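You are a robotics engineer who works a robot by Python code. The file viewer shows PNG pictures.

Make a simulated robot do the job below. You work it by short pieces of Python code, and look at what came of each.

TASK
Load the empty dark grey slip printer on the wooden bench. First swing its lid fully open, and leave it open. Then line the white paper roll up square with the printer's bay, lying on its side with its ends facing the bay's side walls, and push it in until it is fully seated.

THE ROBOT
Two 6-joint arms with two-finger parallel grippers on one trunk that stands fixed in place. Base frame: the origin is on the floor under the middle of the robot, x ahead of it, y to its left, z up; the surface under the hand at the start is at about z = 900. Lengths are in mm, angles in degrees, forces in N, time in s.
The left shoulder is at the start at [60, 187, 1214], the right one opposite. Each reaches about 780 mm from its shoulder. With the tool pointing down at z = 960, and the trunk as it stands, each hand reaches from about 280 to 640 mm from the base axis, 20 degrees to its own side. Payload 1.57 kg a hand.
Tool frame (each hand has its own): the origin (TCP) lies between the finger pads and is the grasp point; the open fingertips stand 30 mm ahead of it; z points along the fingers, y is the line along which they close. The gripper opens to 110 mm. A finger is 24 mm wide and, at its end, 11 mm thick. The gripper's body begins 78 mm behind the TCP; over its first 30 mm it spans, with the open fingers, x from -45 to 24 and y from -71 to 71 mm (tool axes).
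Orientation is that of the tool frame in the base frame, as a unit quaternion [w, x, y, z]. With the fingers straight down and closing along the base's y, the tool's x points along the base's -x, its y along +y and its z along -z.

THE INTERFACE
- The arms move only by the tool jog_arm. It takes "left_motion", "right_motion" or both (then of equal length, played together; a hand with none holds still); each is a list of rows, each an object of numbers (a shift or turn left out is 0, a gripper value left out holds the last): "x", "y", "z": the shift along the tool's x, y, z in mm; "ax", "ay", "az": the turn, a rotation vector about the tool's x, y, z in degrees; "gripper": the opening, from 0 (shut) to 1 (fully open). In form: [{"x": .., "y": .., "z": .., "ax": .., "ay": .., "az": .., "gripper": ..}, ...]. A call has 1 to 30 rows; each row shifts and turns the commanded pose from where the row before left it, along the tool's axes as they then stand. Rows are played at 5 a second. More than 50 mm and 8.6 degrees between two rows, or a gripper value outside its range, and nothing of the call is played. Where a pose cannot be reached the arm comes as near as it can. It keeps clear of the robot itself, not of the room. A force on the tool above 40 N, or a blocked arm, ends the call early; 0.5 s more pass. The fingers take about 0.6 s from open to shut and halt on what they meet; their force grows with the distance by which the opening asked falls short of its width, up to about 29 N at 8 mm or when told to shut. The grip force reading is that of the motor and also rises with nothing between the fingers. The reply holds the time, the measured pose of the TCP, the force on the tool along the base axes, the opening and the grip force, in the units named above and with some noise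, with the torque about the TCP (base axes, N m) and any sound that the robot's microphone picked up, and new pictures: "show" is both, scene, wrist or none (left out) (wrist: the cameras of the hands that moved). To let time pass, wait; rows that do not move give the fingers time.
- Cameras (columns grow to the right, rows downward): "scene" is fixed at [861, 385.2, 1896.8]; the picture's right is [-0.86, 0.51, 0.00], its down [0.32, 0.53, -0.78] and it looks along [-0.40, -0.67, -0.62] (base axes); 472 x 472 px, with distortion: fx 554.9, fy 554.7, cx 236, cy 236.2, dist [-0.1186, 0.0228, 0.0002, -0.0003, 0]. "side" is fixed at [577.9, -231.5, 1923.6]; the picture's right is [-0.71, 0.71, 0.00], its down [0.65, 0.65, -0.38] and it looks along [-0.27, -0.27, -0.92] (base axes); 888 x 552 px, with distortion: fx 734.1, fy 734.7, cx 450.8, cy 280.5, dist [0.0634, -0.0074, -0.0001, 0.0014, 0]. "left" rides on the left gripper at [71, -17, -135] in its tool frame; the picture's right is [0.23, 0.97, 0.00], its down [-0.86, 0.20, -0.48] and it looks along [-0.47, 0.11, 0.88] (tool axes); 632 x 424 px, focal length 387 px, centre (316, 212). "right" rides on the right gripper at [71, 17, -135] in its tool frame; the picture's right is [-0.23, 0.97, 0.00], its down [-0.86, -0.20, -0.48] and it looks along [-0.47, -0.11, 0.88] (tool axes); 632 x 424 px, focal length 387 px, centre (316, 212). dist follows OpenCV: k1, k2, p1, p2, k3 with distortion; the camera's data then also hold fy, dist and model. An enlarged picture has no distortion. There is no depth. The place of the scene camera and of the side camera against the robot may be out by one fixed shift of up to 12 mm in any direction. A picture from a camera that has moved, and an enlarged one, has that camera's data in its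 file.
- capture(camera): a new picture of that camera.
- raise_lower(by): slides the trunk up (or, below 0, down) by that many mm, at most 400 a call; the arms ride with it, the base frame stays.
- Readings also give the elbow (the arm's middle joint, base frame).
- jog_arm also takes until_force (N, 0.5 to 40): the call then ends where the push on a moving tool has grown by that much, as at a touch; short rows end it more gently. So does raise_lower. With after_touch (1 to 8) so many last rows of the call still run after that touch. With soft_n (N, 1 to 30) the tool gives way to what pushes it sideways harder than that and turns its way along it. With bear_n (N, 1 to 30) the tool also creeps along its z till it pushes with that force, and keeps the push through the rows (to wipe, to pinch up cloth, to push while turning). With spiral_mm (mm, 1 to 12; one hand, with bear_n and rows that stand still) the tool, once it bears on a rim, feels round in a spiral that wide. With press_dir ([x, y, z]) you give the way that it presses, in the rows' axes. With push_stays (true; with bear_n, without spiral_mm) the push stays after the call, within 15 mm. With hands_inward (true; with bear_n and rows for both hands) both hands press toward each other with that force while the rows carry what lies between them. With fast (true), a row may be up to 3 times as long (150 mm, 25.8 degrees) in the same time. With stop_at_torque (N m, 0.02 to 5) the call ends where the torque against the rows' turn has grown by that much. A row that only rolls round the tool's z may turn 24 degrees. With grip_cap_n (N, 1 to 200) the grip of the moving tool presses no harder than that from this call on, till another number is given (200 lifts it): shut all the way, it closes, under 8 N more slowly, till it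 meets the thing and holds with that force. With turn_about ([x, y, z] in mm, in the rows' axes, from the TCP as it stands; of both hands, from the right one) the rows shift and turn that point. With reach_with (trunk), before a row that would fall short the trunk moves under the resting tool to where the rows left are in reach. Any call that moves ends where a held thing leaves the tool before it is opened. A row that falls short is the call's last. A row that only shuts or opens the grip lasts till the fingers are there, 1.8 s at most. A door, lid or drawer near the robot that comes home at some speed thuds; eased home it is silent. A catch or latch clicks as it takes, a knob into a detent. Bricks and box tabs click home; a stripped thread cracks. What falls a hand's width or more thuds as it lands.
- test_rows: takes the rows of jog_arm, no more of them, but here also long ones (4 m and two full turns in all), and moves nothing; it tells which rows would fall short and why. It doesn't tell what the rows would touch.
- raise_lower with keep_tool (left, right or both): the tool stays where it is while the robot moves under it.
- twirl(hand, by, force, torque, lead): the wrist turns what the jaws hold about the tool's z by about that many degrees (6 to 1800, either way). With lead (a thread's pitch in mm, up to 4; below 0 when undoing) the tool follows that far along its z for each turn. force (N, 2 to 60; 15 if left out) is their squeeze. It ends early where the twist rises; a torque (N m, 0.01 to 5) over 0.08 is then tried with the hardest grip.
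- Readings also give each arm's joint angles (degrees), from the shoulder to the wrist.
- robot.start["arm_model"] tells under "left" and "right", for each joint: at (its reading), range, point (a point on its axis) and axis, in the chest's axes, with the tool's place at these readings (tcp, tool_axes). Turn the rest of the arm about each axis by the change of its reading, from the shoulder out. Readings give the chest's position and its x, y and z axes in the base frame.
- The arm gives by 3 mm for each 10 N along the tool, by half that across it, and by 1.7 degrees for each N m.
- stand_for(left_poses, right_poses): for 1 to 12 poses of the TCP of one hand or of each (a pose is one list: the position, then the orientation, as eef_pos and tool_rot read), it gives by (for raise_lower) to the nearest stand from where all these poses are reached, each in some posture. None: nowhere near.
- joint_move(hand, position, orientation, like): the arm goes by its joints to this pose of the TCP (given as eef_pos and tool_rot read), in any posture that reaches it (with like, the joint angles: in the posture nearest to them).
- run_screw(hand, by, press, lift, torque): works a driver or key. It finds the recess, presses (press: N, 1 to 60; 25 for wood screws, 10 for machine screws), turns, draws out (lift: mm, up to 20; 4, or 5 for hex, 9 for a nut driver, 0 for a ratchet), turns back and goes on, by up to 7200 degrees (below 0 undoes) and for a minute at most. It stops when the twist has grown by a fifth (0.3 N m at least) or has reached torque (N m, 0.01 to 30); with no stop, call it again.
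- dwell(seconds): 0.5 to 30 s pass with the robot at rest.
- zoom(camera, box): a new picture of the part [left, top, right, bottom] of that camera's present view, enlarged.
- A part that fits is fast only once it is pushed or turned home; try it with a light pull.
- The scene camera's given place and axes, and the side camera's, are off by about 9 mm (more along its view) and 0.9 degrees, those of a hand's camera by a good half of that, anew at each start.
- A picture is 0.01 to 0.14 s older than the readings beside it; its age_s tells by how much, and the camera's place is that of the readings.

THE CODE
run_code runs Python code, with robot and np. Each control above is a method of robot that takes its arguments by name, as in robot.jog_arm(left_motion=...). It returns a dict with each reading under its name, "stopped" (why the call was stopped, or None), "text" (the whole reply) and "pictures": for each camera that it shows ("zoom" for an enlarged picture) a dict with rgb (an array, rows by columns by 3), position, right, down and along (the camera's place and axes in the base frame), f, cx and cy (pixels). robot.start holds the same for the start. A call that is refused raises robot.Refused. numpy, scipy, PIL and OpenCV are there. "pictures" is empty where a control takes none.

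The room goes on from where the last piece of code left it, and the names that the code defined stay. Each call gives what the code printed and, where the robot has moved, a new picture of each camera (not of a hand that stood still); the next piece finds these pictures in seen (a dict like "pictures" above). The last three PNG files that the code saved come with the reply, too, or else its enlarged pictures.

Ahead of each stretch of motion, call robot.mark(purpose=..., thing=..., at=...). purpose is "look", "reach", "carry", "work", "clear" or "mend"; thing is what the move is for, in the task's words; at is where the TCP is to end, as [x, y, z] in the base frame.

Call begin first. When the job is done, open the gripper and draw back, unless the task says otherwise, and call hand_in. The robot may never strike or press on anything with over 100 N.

Request:
begin()

```text
The code runs in /workdir/runs/start0.
t: 0.0
left_eef_pos: [406.4, -11.3, 1287.6]
left_tool_rot: [0.0, -0.001, 1.0, 0.001]
left_force: [-0.3, 0.3, -0.4]
left_moment: [-0.01, 0.0, 0.0]
left_gripper_width: 110.1
left_finger_force: 0.1
left_joint angles: [-29.7, 26.3, 0.0, 53.6, 0.0, 100.0, 29.7]
left_elbow: [198.1, 110.7, 1458.1]
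right_eef_pos: [171.6, -522.7, 1240.7]
right_tool_rot: [0.0, 0.0, 1.0, 0.0]
right_force: [0.0, -0.7, -0.4]
right_moment: [-0.01, 0.01, -0.02]
right_gripper_width: 109.7
right_finger_force: 0.1
right_joint angles: [71.6, 13.1, 0.0, 84.3, 0.0, 82.6, -71.6]
right_elbow: [92.8, -277.9, 1484.9]
trunk travel left (down, up): [-742.0, 248.0]
chest position: [-0.1, -1.8, 1212.9]
chest axes: [[1.0, 0.0004, -0.0005], [-0.0004, 1.0, 0.0014], [0.0005, -0.0014, 1.0]]
at 0 s; pictures: scene, right, left, side
```

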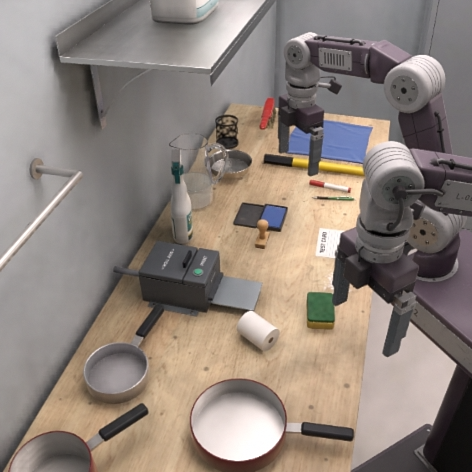

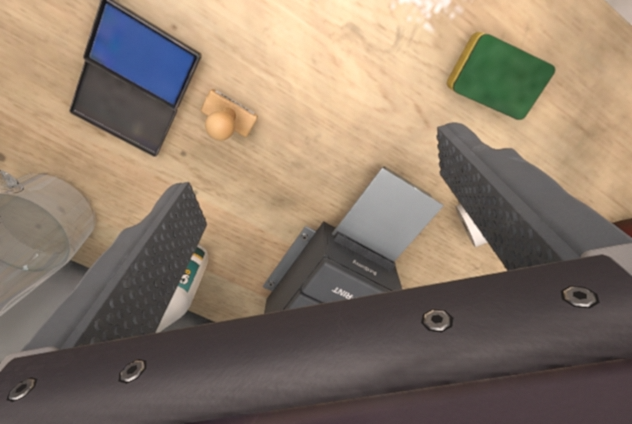

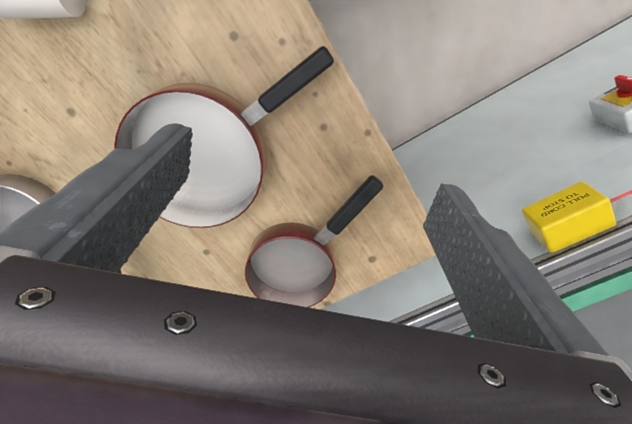

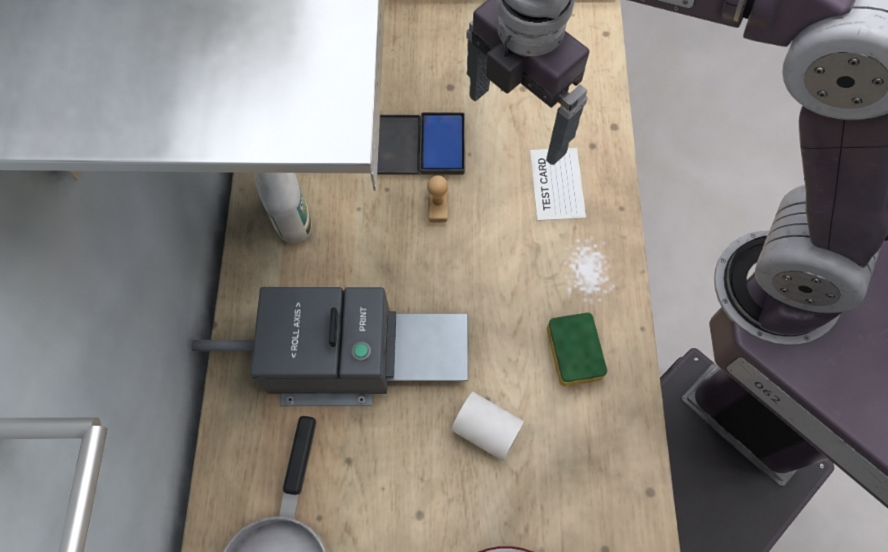

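```python
from PIL import Image
print(robot.start.keys())
print(robot.start['arm_model'])
z1=robot.zoom(camera='side',box=[180,250,480,450])
z2=robot.zoom(camera='scene',box=[100,210,290,360])
z3=robot.zoom(camera='right',box=[240,150,480,330])
for z in (z1,z2,z3):
    print(z['text'])
    p=z['pictures']['zoom']; print({k:(v if k!='rgb' else v.shape) for k,v in p.items()})
```

```text
dict_keys(['stopped', 'text', 't', 'left_eef_pos', 'left_tool_rot', 'left_force', 'left_moment', 'left_gripper_width', 'left_finger_force', 'left_joint angles', 'left_elbow', 'right_eef_pos', 'right_tool_rot', 'right_force', 'right_moment', 'right_gripper_width', 'right_finger_force', 'right_joint angles', 'right_elbow', 'trunk travel left (down, up)', 'chest position', 'chest axes', 'pictures', 'arm_model'])
{'left': {'at': [-29.7, 26.32, 0.0, 53.63, 0.01, 100.04, 29.73], 'range': [[-129.0, 129.0], [-18.0, 155.0], [0.0, 0.0], [2.0, 147.0], [-164.0, 164.0], [-55.0, 115.0], [-172.0, 172.0]], 'point': [[59.5, 188.9, -99.9], [59.5, 189.1, 0.1], [92.4, 170.4, 77.0], [195.4, 111.8, 241.5], [259.1, 75.5, 288.5], [405.2, -7.8, 318.5], [405.3, -7.9, 248.5]], 'axis': [[-0.0005, 0.0014, 1.0], [0.4954, 0.8686, -0.001], [0.0, 0.0, 0.0], [0.4954, 0.8686, -0.001], [-0.8552, 0.4876, -0.1755], [0.4955, 0.8686, -0.0012], [-0.0005, 0.0017, 1.0]], 'slides': [False, False, False, False, False, False, False], 'tcp': [405.4, -8.2, 75.5], 'tool_axes': [[-1.0, -0.0005, -0.0005], [-0.0005, 1.0, -0.0017], [0.0005, -0.0017, -1.0]]}, 'right': {'at': [71.57, 13.07, 0.0, 84.29, -0.03, 82.55, -71.61], 'range': [[-129.0, 129.0], [-18.0, 155.0], [0.0, 0.0], [2.0, 147.0], [-164.0, 164.0], [-55.0, 115.0], [-172.0, 172.0]], 'point': [[59.5, -185.8, -99.4], [59.5, -185.7, 0.6], [65.5, -203.9, 84.1], [90.0, -277.4, 271.5], [116.6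, -357.1, 294.4], [170.2, -517.9, 272.8], [170.2, -518.2, 202.8]], 'axis': [[0.0005, -0.0014, -1.0], [0.9487, 0.3161, 0.0], [0.0, 0.0, 0.0], [0.9487, 0.3161, 0.0], [0.3135, -0.9411, -0.1266], [0.9487, 0.3161, -0.0006], [0.0004, -0.0031, -1.0]], 'slides': [False, False, False, False, False, False, False], 'tcp': [170.3, -518.7, 29.8], 'tool_axes': [[-1.0, -0.0007, -0.0004], [-0.0007, 1.0, -0.0031], [0.0004, -0.0031, -1.0]]}}
2.76 times; it has an f, cx and cy of its own
{'position': array([ 577.9, -231.5, 1923.6]), 'right': array([-0.7071,  0.7071,  0.    ]), 'down': array([ 0.6533,  0.6533, -0.3826]), 'along': array([-0.2705, -0.2705, -0.9239]), 'f': 2024.7, 'cx': 774.5, 'cy': 83.9, 'age_s': 0.101, 'rgb': (549, 888, 3)}
2.46 times; it has an f, cx and cy of its own
{'position': array([ 861. ,  385.2, 1896.8]), 'right': array([-0.8589,  0.5122,  0.    ]), 'down': array([ 0.3178,  0.5329, -0.7843]), 'along': array([-0.4017, -0.6736, -0.6204]), 'f': 1363.4, 'cx': 338.3, 'cy': 114.2, 'age_s': 0.102, 'rgb': (472, 472, 3)}
2.36 times; it has an f, cx and cy of its own
{'position': array([ 100.7, -505.2, 1377.5]), 'right': array([ 2.251e-01,  9.743e-01, -7.000e-04]), 'down': array([ 0.8559, -0.1974,  0.4781]), 'along': array([ 0.4657, -0.1082, -0.8783]), 'f': 912.2, 'cx': 212.4, 'cy': 146.0, 'age_s': 0.029, 'rgb': (424, 632, 3)}
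at 0 s; pictures: 002_zoom.png, 003_zoom.png, 004_zoom.png
```

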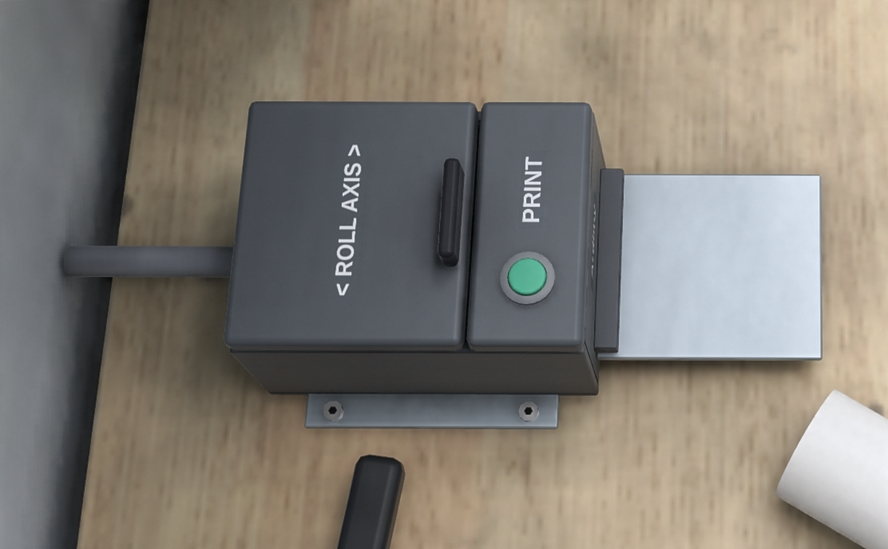

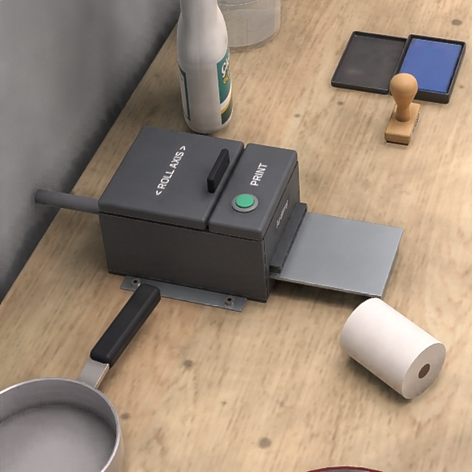

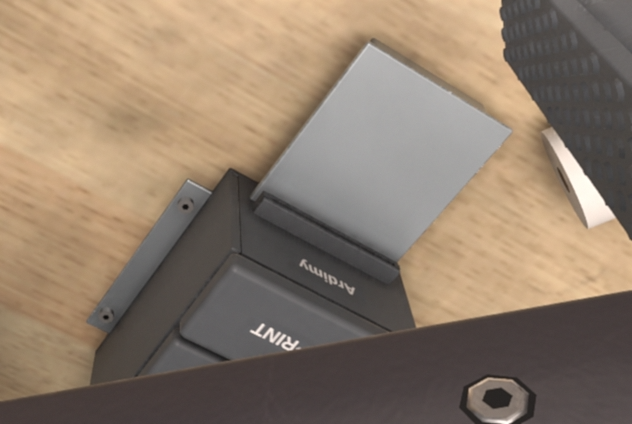

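```python
def save(p,name,s=1):
    im=Image.fromarray(p['rgb'])
    if s!=1: im=im.resize((int(im.width*s),int(im.height*s)),Image.LANCZOS)
    im.save(name)
za=robot.zoom(camera='side',box=[235,275,415,415])['pictures']['zoom']
zb=robot.zoom(camera='scene',box=[132,228,227,323])['pictures']['zoom']
zc=robot.zoom(camera='scene',box=[220,290,300,370])['pictures']['zoom']
for p in (za,zb,zc):print({k:(v if k!='rgb' else v.shape) for k,v in p.items()})
save(za,'a.png',1.5);save(zb,'b.png',2);save(zc,'c.png',2)
```

```text
{'position': array([ 577.9, -231.5, 1923.6]), 'right': array([-0.7071,  0.7071,  0.    ]), 'down': array([ 0.6533,  0.6533, -0.3826]), 'along': array([-0.2705, -0.2705, -0.9239]), 'f': 2889.4, 'cx': 937.3, 'cy': 21.5, 'age_s': 0.101, 'rgb': (549, 888, 3)}
{'position': array([ 861. ,  385.2, 1896.8]), 'right': array([-0.8589,  0.5122,  0.    ]), 'down': array([ 0.3178,  0.5329, -0.7843]), 'along': array([-0.4017, -0.6736, -0.6204]), 'f': 2735.1, 'cx': 516.1, 'cy': 40.6, 'age_s': 0.102, 'rgb': (472, 472, 3)}
{'position': array([ 861. ,  385.2, 1896.8]), 'right': array([-0.8589,  0.5122,  0.    ]), 'down': array([ 0.3178,  0.5329, -0.7843]), 'along': array([-0.4017, -0.6736, -0.6204]), 'f': 3230.6, 'cx': 94.9, 'cy': -313.8, 'age_s': 0.102, 'rgb': (472, 472, 3)}
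at 0 s; pictures: a.png, b.png, c.png
```

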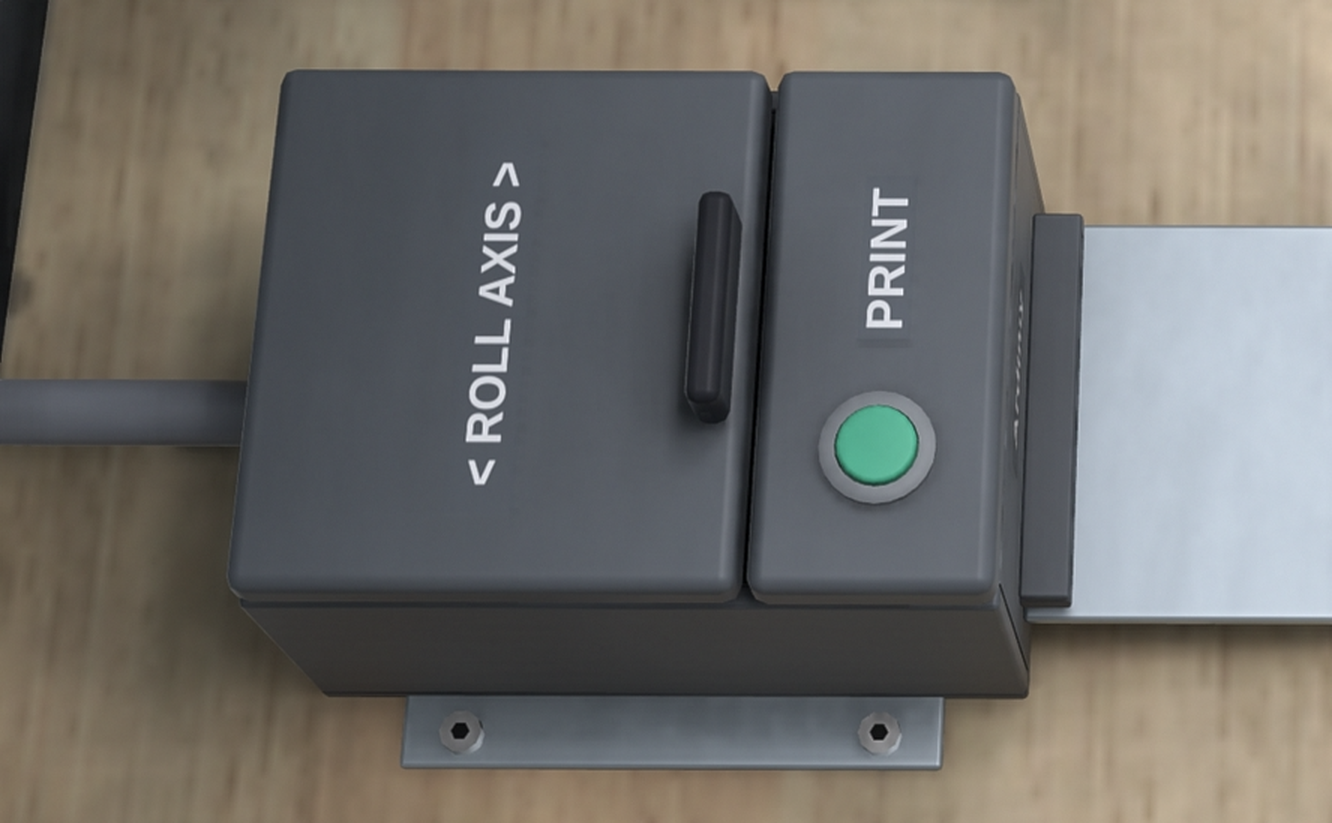

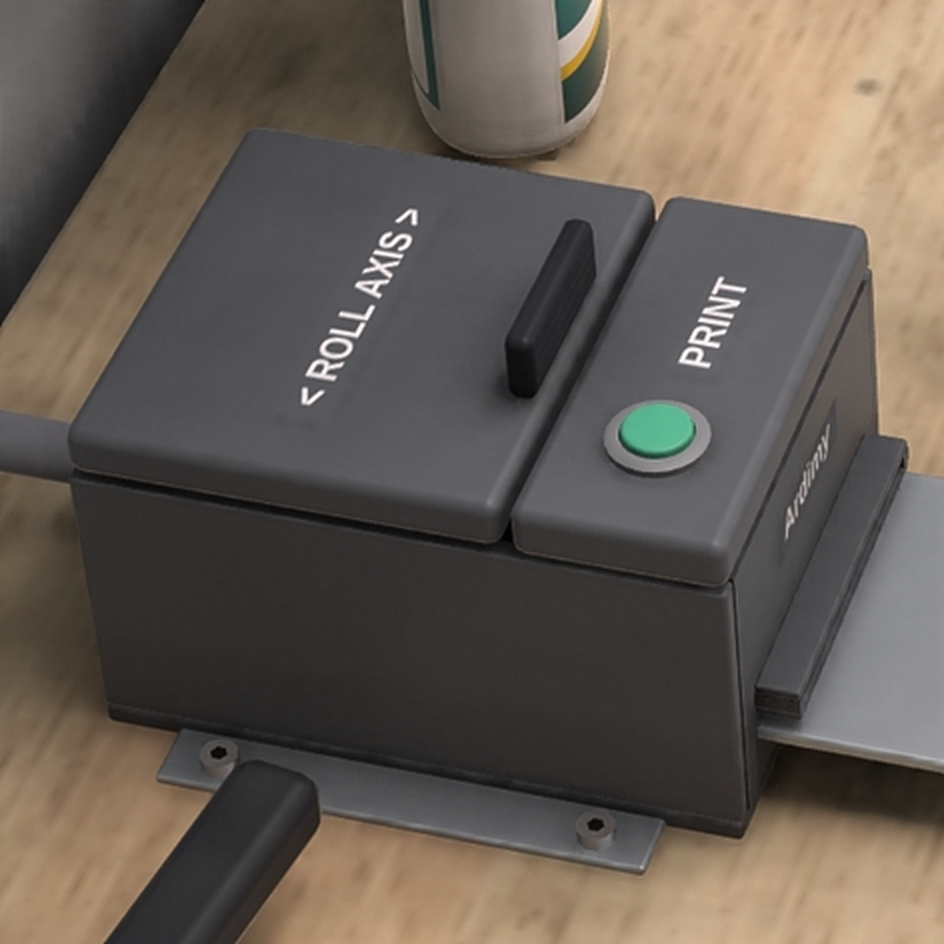

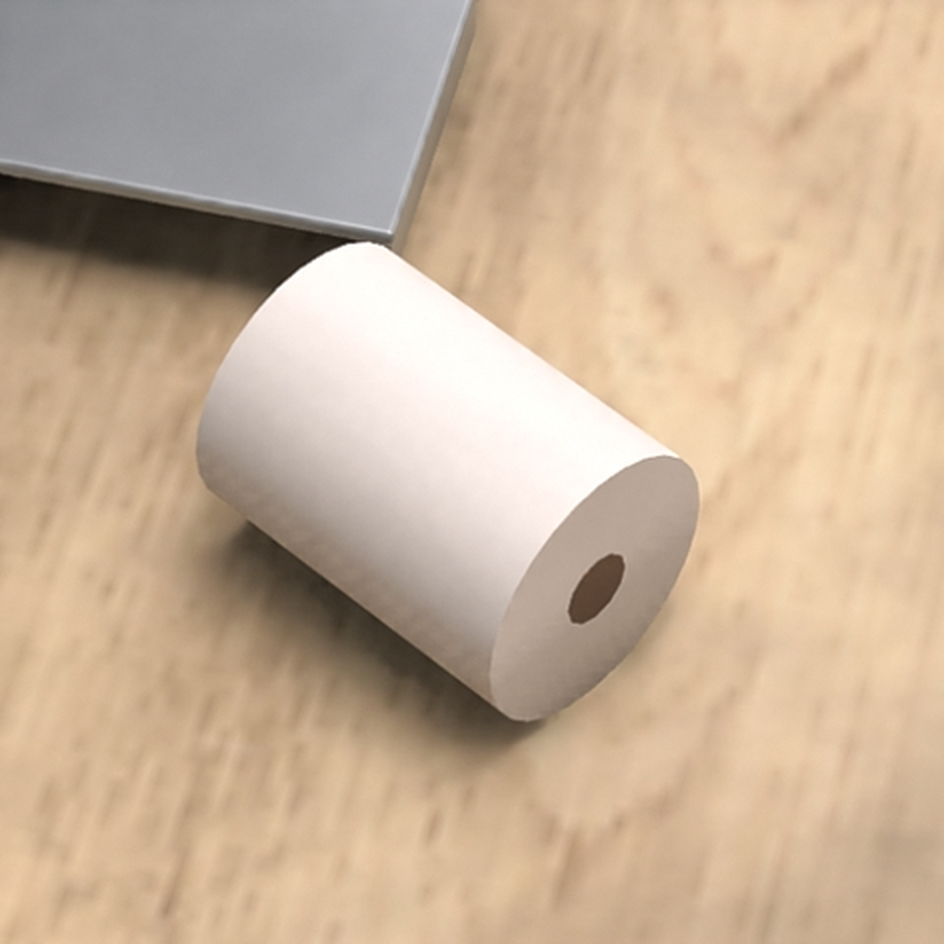

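```python
from scipy.spatial.transform import Rotation as Rot
np.set_printoptions(precision=1,suppress=True)
def ray(p,u,v,s=1):
    u=u/s;v=v/s
    d=p['along']+p['right']*(u-p['cx'])/p['f']+p['down']*(v-p['cy'])/p['f']
    return np.array(p['position'],float),d/np.linalg.norm(d)
def tri(*rs):
    A=np.zeros((3,3));b=np.zeros(3)
    for o,d in rs:
        M=np.eye(3)-np.outer(d,d);A+=M;b+=M@o
    x=np.linalg.solve(A,b)
    return x,[round(float(np.linalg.norm(np.cross(x-o,d))),1) for o,d in rs]
def onz(r,z):
    o,d=r;return o+d*(z-o[2])/d[2]
def proj(p,X,s=1):
    d=np.array(X)-p['position'];w=d@p['along']
    return np.array([p['cx']+p['f']*(d@p['right'])/w,p['cy']+p['f']*(d@p['down'])/w]).T*s
P1,P2,P3=[z['pictures']['zoom'] for z in (z1,z2,z3)]
pts={'button':((877,443),(658,426)),'screwrear':((460,731),(219,752)),'screwfront':((879,732),(596,824)),
'flange r':((402,768),(157,779)),'flange f':((942,768),(644,871)),
'handle near':((707,400),(520,342)),'handle far':((715,196),(578,223)),
'lid rear near':((233,582),(72,432)),'lid rear far':((288,73),(251,131)),'front near':((993,586),(722,552)),'front far':((1008,76),(861,229)),
'bottom front near':((1028,696),(742,836)),'bottom rear near':((326,695),(109,718))}
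for k,(a,b) in pts.items(): print(k,*tri(ray(za,*a,1.5),ray(zb,*b,2)))
print('tray near',*tri(ray(P1,821,357),ray(zc,391,234,2)),*tri(ray(P1,821,357),ray(P3,511,131)),*tri(ray(P3,511,131),ray(zc,391,234,2)))
print('tray far',*tri(ray(P1,820,176),ray(P2,403,229)),*tri(ray(P1,820,176),ray(P3,372,42)),*tri(ray(P3,372,42),ray(P2,403,229)))
zd=robot.zoom(camera='side',box=[420,370,560,480])['pictures']['zoom']
ze=robot.zoom(camera='side',box=[440,20,620,180])['pictures']['zoom']
zf=robot.zoom(camera='scene',box=[250,90,350,190])['pictures']['zoom']
save(zd,'a.png',1);save(ze,'b.png',1.5);save(zf,'c.png',2)
```

```text
button [ 451.3 -502.1 1022.7] [13.3, 13.3]
screwrear [ 554.9 -547.4  928.5] [13.7, 13.7]
screwfront [ 485.6 -479.2  925.9] [13.8, 13.8]
flange r [ 570.1 -551.9  923.2] [13.6, 13.6]
flange f [ 480.6 -463.9  920.3] [13.7, 13.7]
handle near [ 472.8 -530.  1038.4] [13.1, 13.1]
handle far [ 440.3 -564.  1036.9] [13.4, 13.4]
lid rear near [ 569.9 -577.5 1019. ] [13.0, 13.0]
lid rear far [ 486.2 -660.  1019.6] [13.5, 13.5]
front near [ 454.5 -463.5 1014. ] [12.9, 12.9]
front far [ 371.1 -546.8 1016.7] [13.7, 13.7]
bottom front near [ 454.4 -462.4  919.6] [13.8, 13.8]
bottom rear near [ 571.6 -577.9  923.1] [13.5, 13.5]
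tray near [ 365.5 -392.6  941.8] [13.9, 13.9] [ 372.3 -398.6  922.3] [3.8, 3.8] [ 354.9 -395.1  939.6] [6.6, 6.6]
tray far [ 297.2 -459.6  942.9] [14.5, 14.5] [ 302.5 -467.4  919.9] [4.2, 4.2] [ 286.1 -461.3  942. ] [6.3, 6.3]
at 0 s; pictures: a.png, b.png, c.png
```

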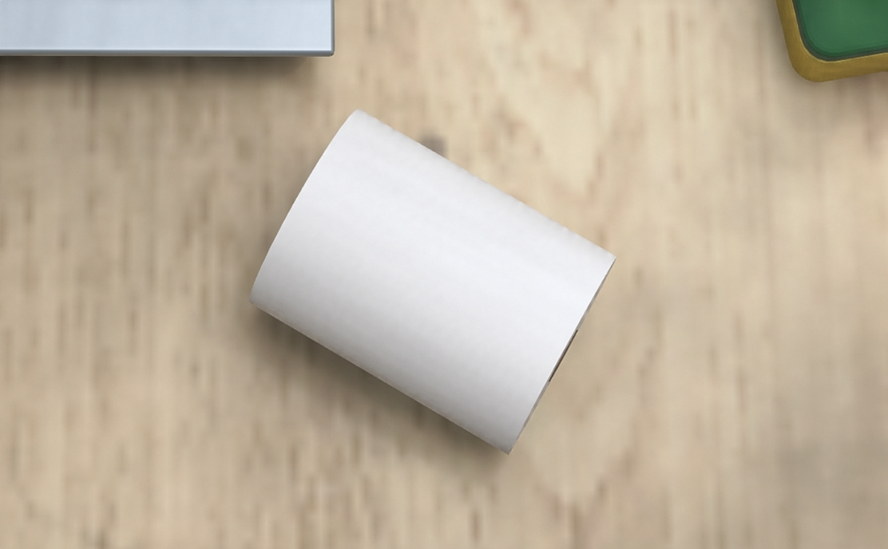

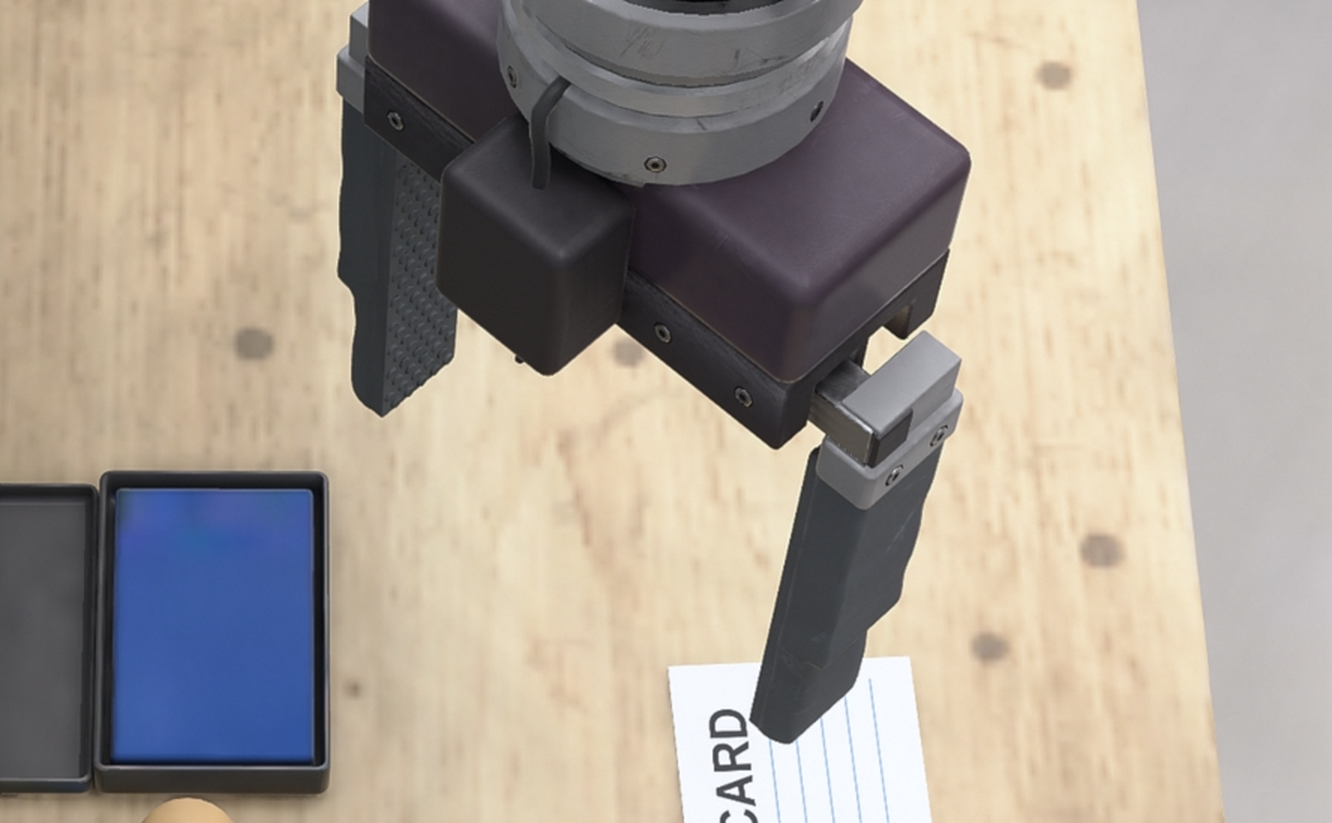

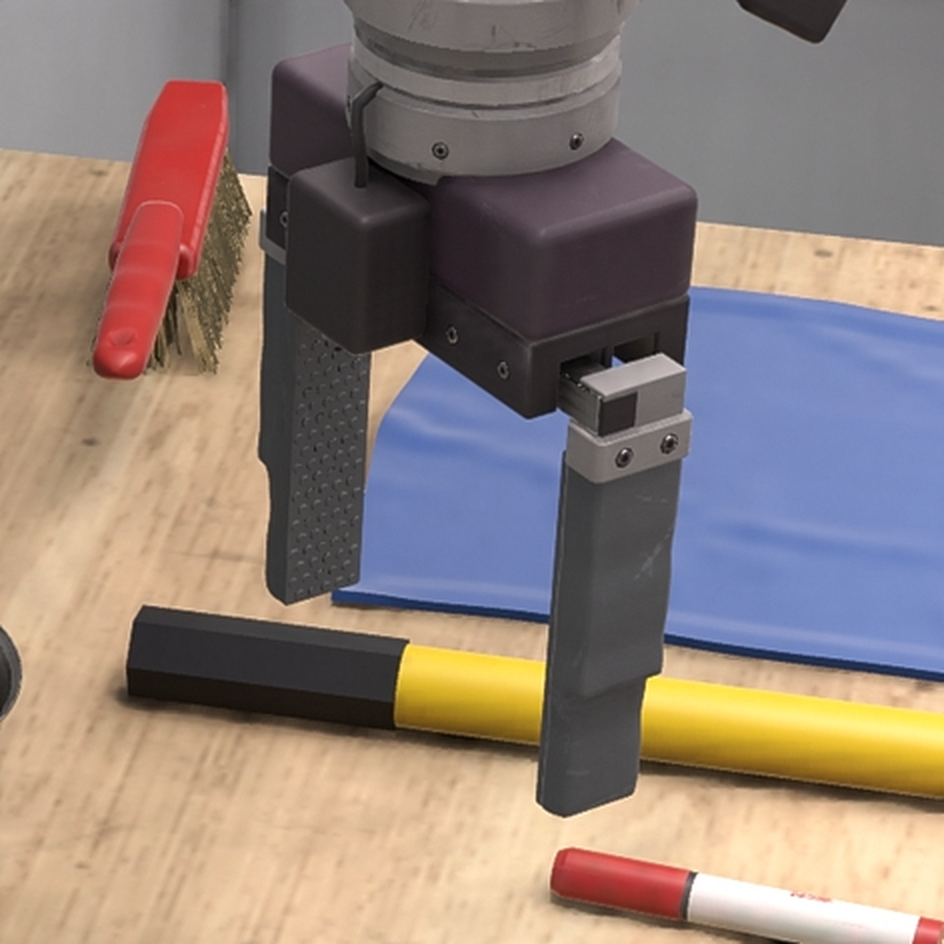

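```python
zg=robot.zoom(camera='right',box=[50,0,350,230])['pictures']['zoom']
zh=robot.zoom(camera='right',box=[350,20,600,200])['pictures']['zoom']
zi=robot.zoom(camera='scene',box=[310,240,440,370])['pictures']['zoom']
save(zg,'a.png',2);save(zh,'b.png',2);save(zi,'c.png',2)
tp=np.array(robot.start['right_eef_pos'])
for dx in (-12,12):
  for dy in (-55,55):
    X=tp+[dx,dy,-30]
    print(dx,dy,proj(ze,X,1.5),proj(zf,X,2),proj(zg,X,2),proj(zh,X,2),proj(zi,np.array(robot.start['left_eef_pos'])+[dx,dy,-30],2))
```

```text
-12 -55 [481.1 343.1] [286.1 622.2] [609.8 663.6] [-691.7  753.8] [222.  470.5]
-12 55 [844.8 636.1] [535.6 813.6] [1479.1  472.8] [419.  510.1] [558.7 795.4]
12 -55 [407.4 405.3] [210.5 645.9] [675.9 822.4] [-607.3  956.8] [138.9 509.7]
12 55 [771.2 702.8] [457.4 840.2] [1495.8  653.9] [440.4 741.4] [472. 842.]
at 0 s; pictures: a.png, b.png, c.png
```

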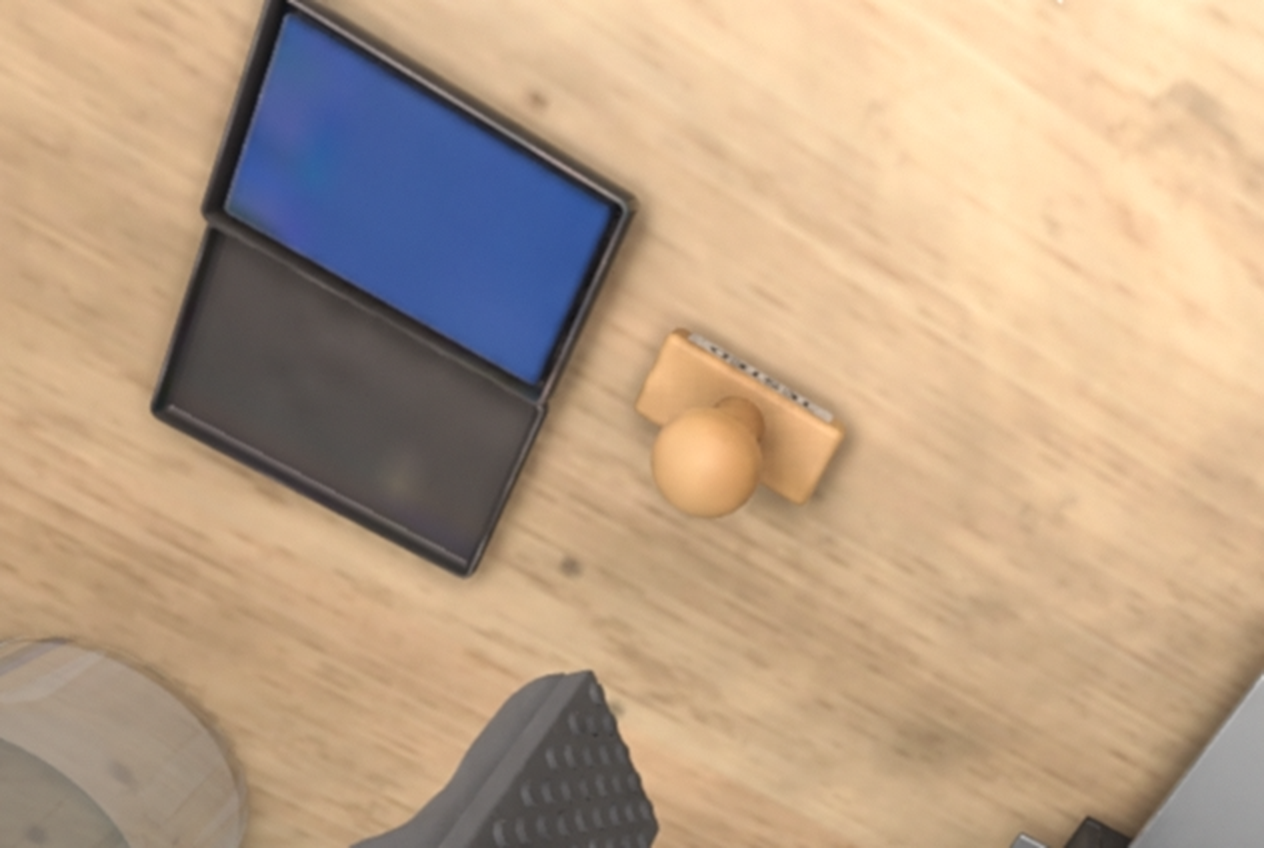

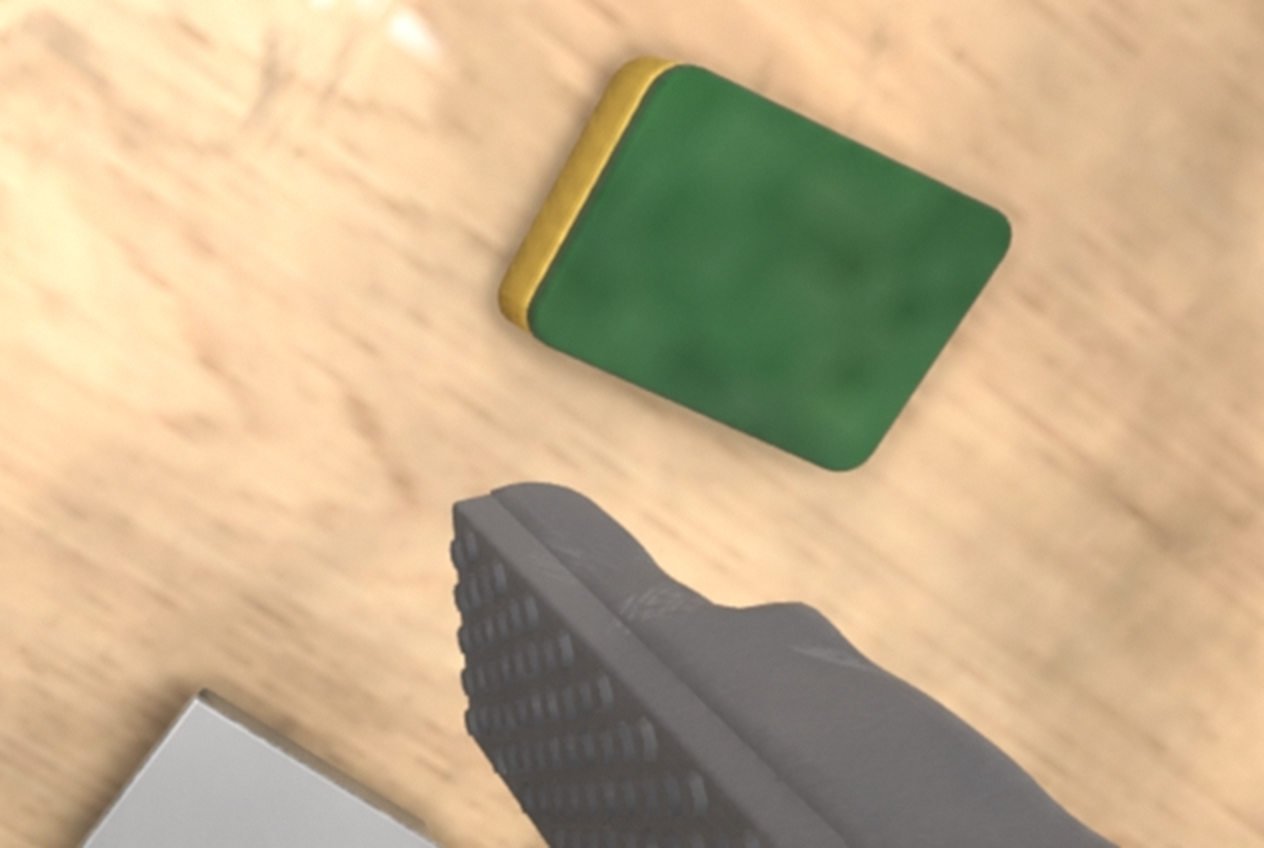

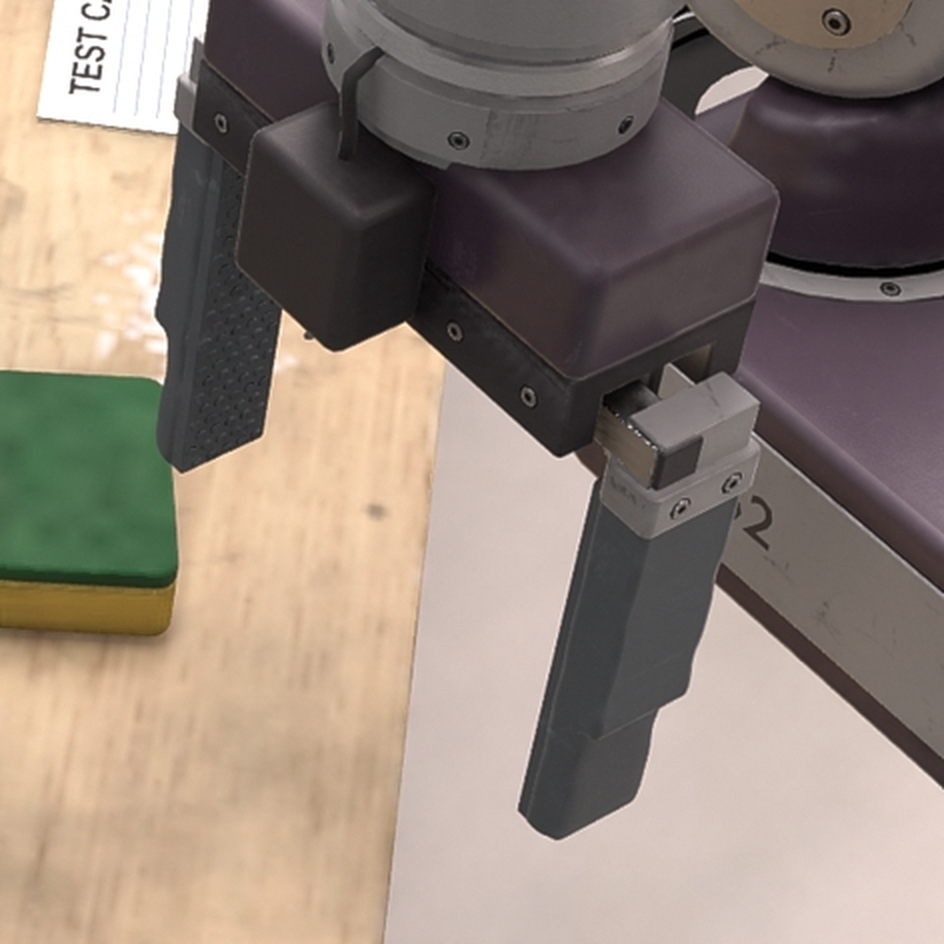

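```python
from scipy.optimize import least_squares
OBS=[];KNOWN={};TABLE=set()
def ob(pid,cam,p,u,v,s=1,sig=None):
    if sig is None: sig={'scene':0.0007,'side':0.0006,'right':0.0015,'left':0.0015}[cam]
    OBS.append((pid,cam,{k:x for k,x in p.items() if k!='rgb'},u/s,v/s,sig))
for k,(a,b) in pts.items():
    sg=None if k[:5] in('butto','screw','flang','botto') else 0.0015
    ob(k,'side',za,*a,1.5,sg);ob(k,'scene',zb,*b,2,sg)
ob('tray near','side',P1,821,357);ob('tray near','scene',zc,391,234,2);ob('tray near','right',P3,511,131)
ob('tray far','side',P1,820,176);ob('tray far','scene',P2,403,229);ob('tray far','right',P3,371,42)
tr=np.array(robot.start['right_eef_pos']);tl=np.array(robot.start['left_eef_pos'])
def kn(pid,X,s=1.0):KNOWN[pid]=(np.array(X,float),s)
for n,dx,dy in (('mm',-12,-55),('mp',-12,55),('pm',12,-55),('pp',12,55)):
    kn('r'+n,tr+[dx,dy,-30]);kn('l'+n,tl+[dx,dy,-30])
ob('rmm','side',ze,453,357,1.5);ob('rpm','side',ze,383,417,1.5);ob('rpp','side',ze,751,720,1.5)
ob('rmm','scene',zf,360,582,2);ob('rpm','scene',zf,287,605,2);ob('rpp','scene',zf,537,799,2)
ob('lmm','scene',zi,262,436,2);ob('lpm','scene',zi,183,473,2);ob('lpp','scene',zi,519,810,2)
ob('rmm','right',zg,591,671,2);ob('rpm','right',zg,658,829,2);ob('rmp','right',zh,454,505,2);ob('rpp','right',zh,470,735,2)
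L0=robot.start['pictures']['left'];R0=robot.start['pictures']['right']
ob('lmm','left',L0,192,128);ob('lmp','left',L0,442,184);ob('lpp','left',L0,424,225)
ob('pad1','side',ze,311,490,1.5);ob('pad1','right',zg,289,13,2);ob('pad1','scene',P2,461,44,1,0.0015)
ob('pad2','side',ze,117,489,1.5);ob('pad2','right',zg,226,210,2);ob('pad2','scene',P2,412,38,1,0.0015)
ob('knot1','side',ze,352,688,1.5);ob('knot1','right',zg,538,99,2);TABLE.add('knot1')
ob('knot2','scene',zb,866,87,2);ob('knot2','right',zg,570,566,2);TABLE.add('knot2')
ob('ball','scene',P2,403.5,86);ob('ball','right',zg,707,462,2)
zj=robot.zoom(camera='side',box=[330,150,510,270])['pictures']['zoom']
zk=robot.zoom(camera='side',box=[280,380,680,552])['pictures']['zoom']
zl=robot.zoom(camera='scene',box=[150,272,370,472])['pictures']['zoom']
save(zj,'a.png',1);save(zk,'b.png',1.5);save(zl,'c.png',2)
```

```text
at 0 s; pictures: a.png, b.png, c.png
```

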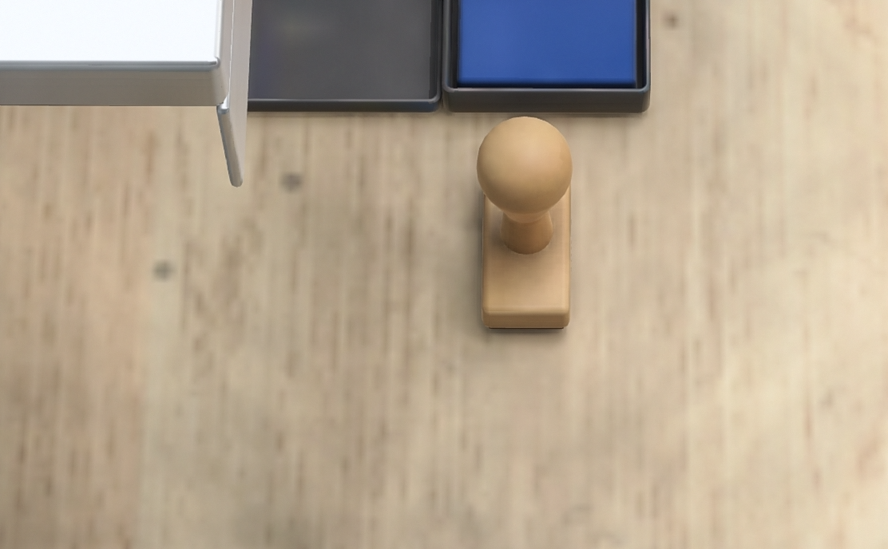

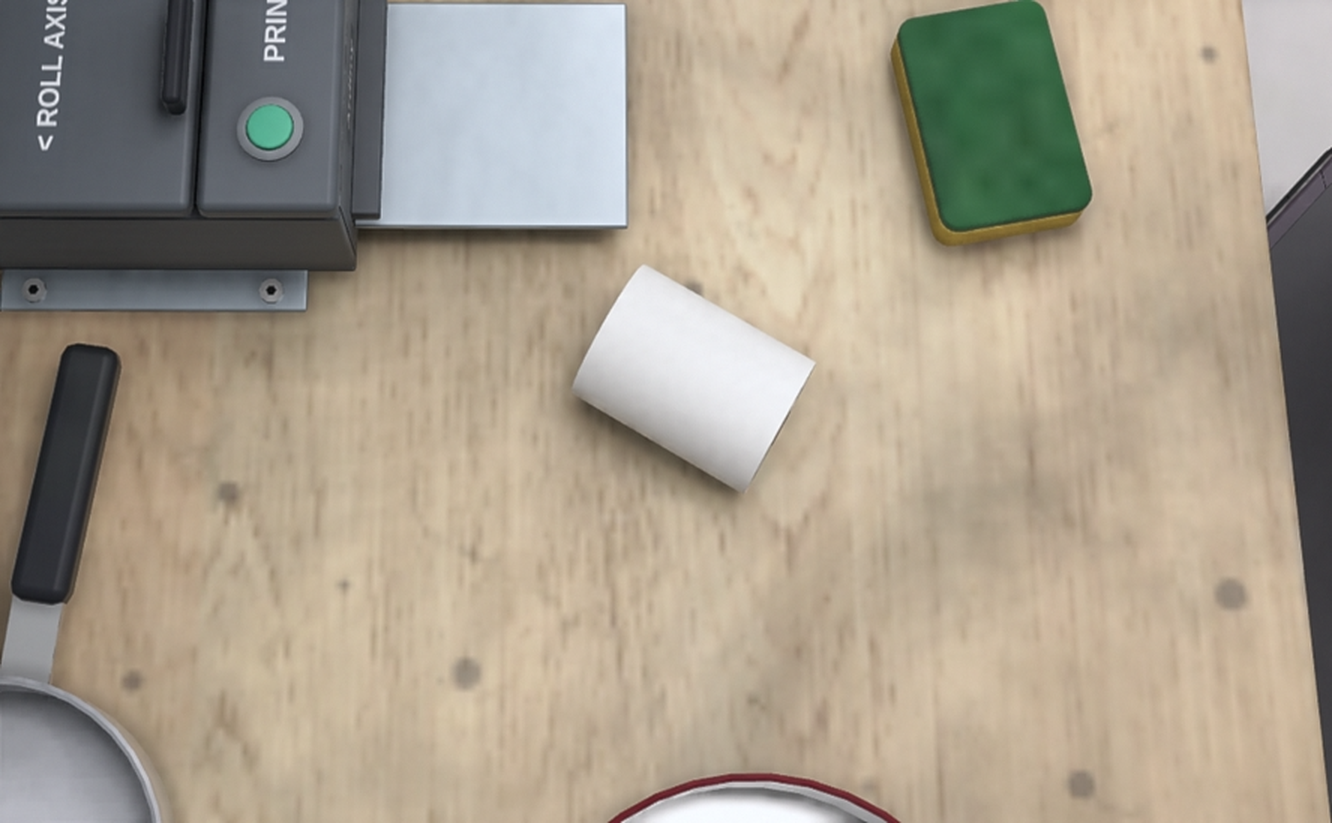

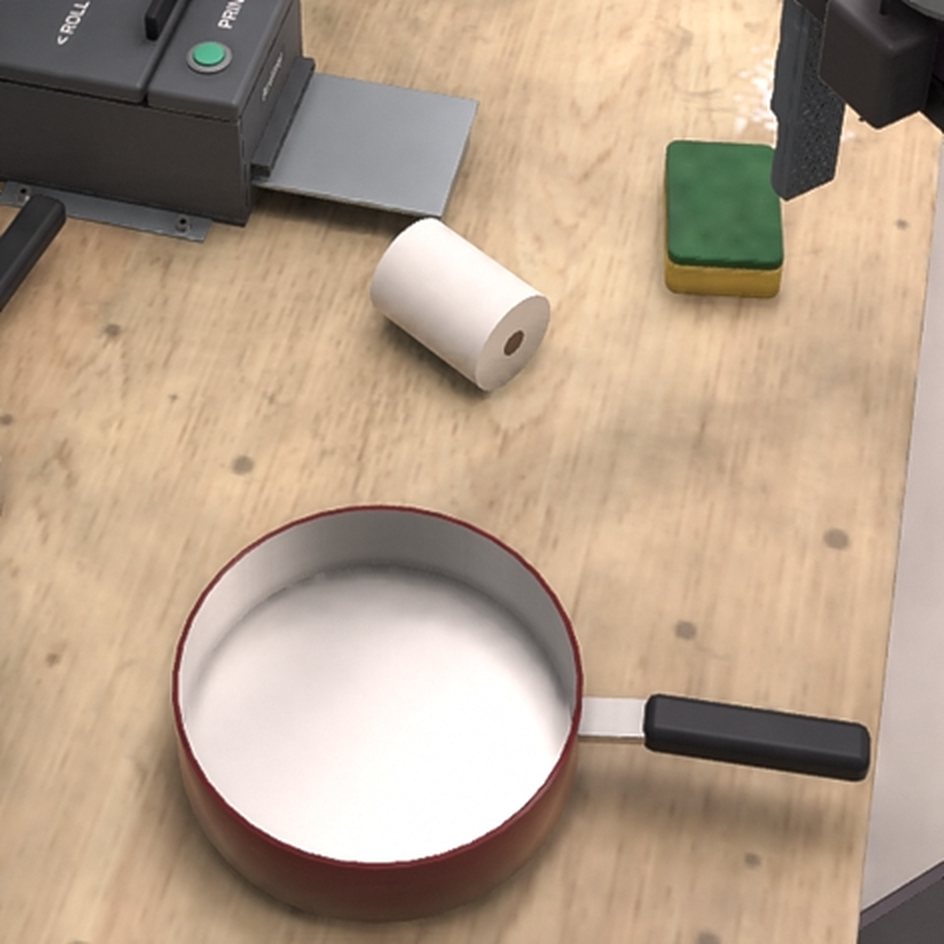

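```python
ob('knot2','side',zj,291,181);ob('ball','side',zj,524.5,164.5)
ob('knot3','side',zj,163,270);ob('knot3','right',zg,613,710,2,0.003);TABLE.add('knot3')
for k,a,b,c in (('k4',(228,492),(112,330),None),('k5',(466,673),(242,465),(71,112)),('k6',(1230,594),(836,539),(234,36)),('k7',(1081,784),(686,630),None),('k8',(1208,54),(902,224),None),('k9',(132,681),(6,419),None),('k10',(343,584),(173,397),None)):
    ob(k,'side',zk,*a,1.5);ob(k,'scene',zl,*b,2);TABLE.add(k)
CAMS=['scene','side','right','left']
COR={c:np.zeros(6) for c in CAMS}
def corr(p,cam,c=None):
    if c is None:c=COR[cam]
    M=np.array([p['right'],p['down'],p['along']],float).T
    M2=M@Rot.from_rotvec(np.radians(c[3:])).as_matrix()
    q=dict(p);q['position']=np.array(p['position'],float)+M@c[:3]
    q['right'],q['down'],q['along']=M2.T
    return q
PT={}
def ba(verbose=True):
    global ZT
    ids=sorted({o[0] for o in OBS})
    x0=[COR[c] for c in CAMS]+[[900.]]
    for i in ids:
        x0.append(KNOWN[i][0] if i in KNOWN else tri(*[ray(corr(o[2],o[1]),o[3],o[4]) for o in OBS if o[0]==i])[0])
    x0=np.concatenate(x0);ix={i:25+3*n for n,i in enumerate(ids)}
    def f(x):
        r=[]
        for pid,cam,p,u,v,sg in OBS:
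            k=CAMS.index(cam);q=corr(p,cam,x[6*k:6*k+6])
            r+=list((proj(q,x[ix[pid]:ix[pid]+3])-[u,v])/p['f']/sg)
        for k,c in enumerate(CAMS):
            r+=list(x[6*k:6*k+6]/([9,9,11,.6,.6,.6] if k<2 else [3,3,4,.35,.35,.35]))
        for i in ids:
            X=x[ix[i]:ix[i]+3]
            if i in KNOWN:r+=list((X-KNOWN[i][0])/KNOWN[i][1])
            if i in TABLE:r.append((X[2]-x[24])/0.3)
        r.append((x[24]-900)/10)
        return np.array(r)
    s=least_squares(f,x0,loss='soft_l1',f_scale=2)
    x=s.x;ZT=x[24]
    for k,c in enumerate(CAMS):COR[c]=x[6*k:6*k+6];print(c,np.round(COR[c],2).tolist())
    print('table',ZT)
    cov=np.linalg.inv(s.jac.T@s.jac)
    for i in ids:
        PT[i]=x[ix[i]:ix[i]+3]
        if verbose:print(i,PT[i],np.sqrt(np.diag(cov))[ix[i]:ix[i]+3],[ (o[1],round(float(np.hypot(*s.fun[2*n:2*n+2])),1)) for n,o in enumerate(OBS) if o[0]==i])
ba()
for k in ('k5','k6','k7'):print(k,proj(corr(L0,'left'),PT[k]))
```

```text
scene [6.04, 5.48, -0.06, -0.2, -1.05, -0.19]
side [4.97, -4.43, 0.75, -0.08, 0.13, -0.42]
right [-0.31, -1.21, 7.03, -0.09, 0.05, -0.2]
left [-0.22, -0.02, 6.91, -0.03, -0.03, 0.05]
table 897.6469974659138
ball [ 194.9 -633.   961.2] [1.2 1.5 2. ] [('scene', 0.7), ('right', 0.2), ('side', 0.5)]
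bottom front near [ 456.8 -469.   900.1] [1.7 1.6 2.8] [('side', 0.0), ('scene', 0.0)]
bottom rear near [ 576.7 -587.9  899.2] [1.8 2.  3.1] [('side', 0.0), ('scene', 0.0)]
button [ 453.4 -510.3 1003.4] [1.5 1.5 2.4] [('side', 0.0), ('scene', 0.1)]
flange f [ 483.3 -470.5  900.4] [1.7 1.6 2.8] [('side', 0.0), ('scene', 0.1)]
flange r [ 574.9 -561.   900. ] [1.8 1.9 3. ] [('side', 0.2), ('scene', 0.3)]
front far [ 372.4 -556.3  997.7] [2.1 2.9 4.9] [('side', 0.1), ('scene', 0.1)]
front near [ 456.4 -470.4  995.6] [2.  2.4 4.4] [('side', 0.2), ('scene', 0.2)]
handle far [ 442.4 -574.3 1016.5] [2.  2.9 4.7] [('side', 0.0), ('scene', 0.0)]
handle near [ 475.2 -539.1 1018.4] [1.9 2.7 4.5] [('side', 0.0), ('scene', 0.0)]
k10 [ 548.1 -378.1  897.6] [1.9 1.5 1.9] [('side', 0.1), ('scene', 0.3)]
k4 [ 556.8 -438.2  897.6] [1.9 1.5 1.9] [('side', 0.0), ('scene', 0.1)]
k5 [ 536.6 -318.3  897.6] [1.9 1.5 1.9] [('side', 0.2), ('scene', 0.3)]
k6 [ 295.4 -123.3  897.7] [1.9 1.7 1.9] [('side', 0.1), ('scene', 0.2)]
k7 [ 393.3 -118.3  897.6] [1.9 1.7 1.9] [('side', 0.2), ('scene', 0.2)]
k8 [ 123.3 -277.3  897.7] [1.9 1.6 1.9] [('side', 0.6), ('scene', 1.1)]
k9 [ 633.2 -409.6  897.7] [2.1 1.6 1.9] [('side', 0.2), ('scene', 0.3)]
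knot1 [  92.9 -665.1  897.7] [1.7 1.8 1.9] [('side', 0.8), ('right', 0.6)]
knot2 [ 233.7 -711.7  897.6] [1.5 1.9 1.9] [('scene', 45.4), ('right', 0.4), ('side', 1.3)]
knot3 [ 288.  -716.8  897.7] [1.5 1.9 1.9] [('side', 0.3), ('right', 0.8)]
lid rear far [ 489.7 -673.9  995.8] [2.  3.6 5.2] [('side', 0.0), ('scene', 0.0)]
lid rear near [ 574.6 -588.   996.3] [2.  3.  4.7] [('side', 0.1), ('scene', 0.1)]
lmm [ 395.   -67.2 1257.5] [0.7 0.8 0.8] [('scene', 0.4), ('left', 0.2)]
lmp [ 395.1   44.  1258. ] [0.7 0.7 1. ] [('left', 0.2)]
lpm [ 418.4  -66.6 1257.8] [0.8 0.8 0.9] [('scene', 0.2)]
lpp [ 417.7   44.1 1257.2] [0.7 0.7 0.8] [('scene', 0.1), ('left', 0.3)]
pad1 [  57.4 -719.2  914. ] [2.  2.4 3.4] [('side', 0.5), ('right', 0.2), ('scene', 0.9)]
pad2 [ 100.9 -762.3  913.8] [1.8 2.5 3.1] [('side', 0.3), ('right', 0.1), ('scene', 0.5)]
rmm [ 160.2 -578.2 1210.9] [0.6 0.7 0.7] [('side', 0.6), ('scene', 0.6), ('right', 0.1)]
rmp [ 159.6 -467.  1210.9] [0.6 0.7 1. ] [('right', 0.2)]
rpm [ 183.3 -578.1 1210.9] [0.6 0.6 0.7] [('side', 0.1), ('scene', 0.5), ('right', 0.2)]
rpp [ 182.5 -467.1 1210.7] [0.6 0.6 0.7] [('side', 0.6), ('scene', 0.5), ('right', 0.2)]
screwfront [ 488.5 -486.2  905.6] [1.7 1.6 2.8] [('side', 0.1), ('scene', 0.2)]
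screwrear [ 559.4 -556.4  905.7] [1.8 1.8 3. ] [('side', 0.1), ('scene', 0.2)]
tray far [ 297.9 -466.4  926.1] [1.3 1.2 1.9] [('side', 0.5), ('scene', 0.3), ('right', 0.8)]
tray near [ 366.6 -398.   925.8] [1.5 1.3 1.9] [('side', 0.3), ('scene', 0.3), ('right', 0.5)]
k5 [ 68.7 109.4]
k6 [239.1 -64.9]
k7 [232.3  31.9]
at 0 s; pictures: none, as the robot has not moved
```

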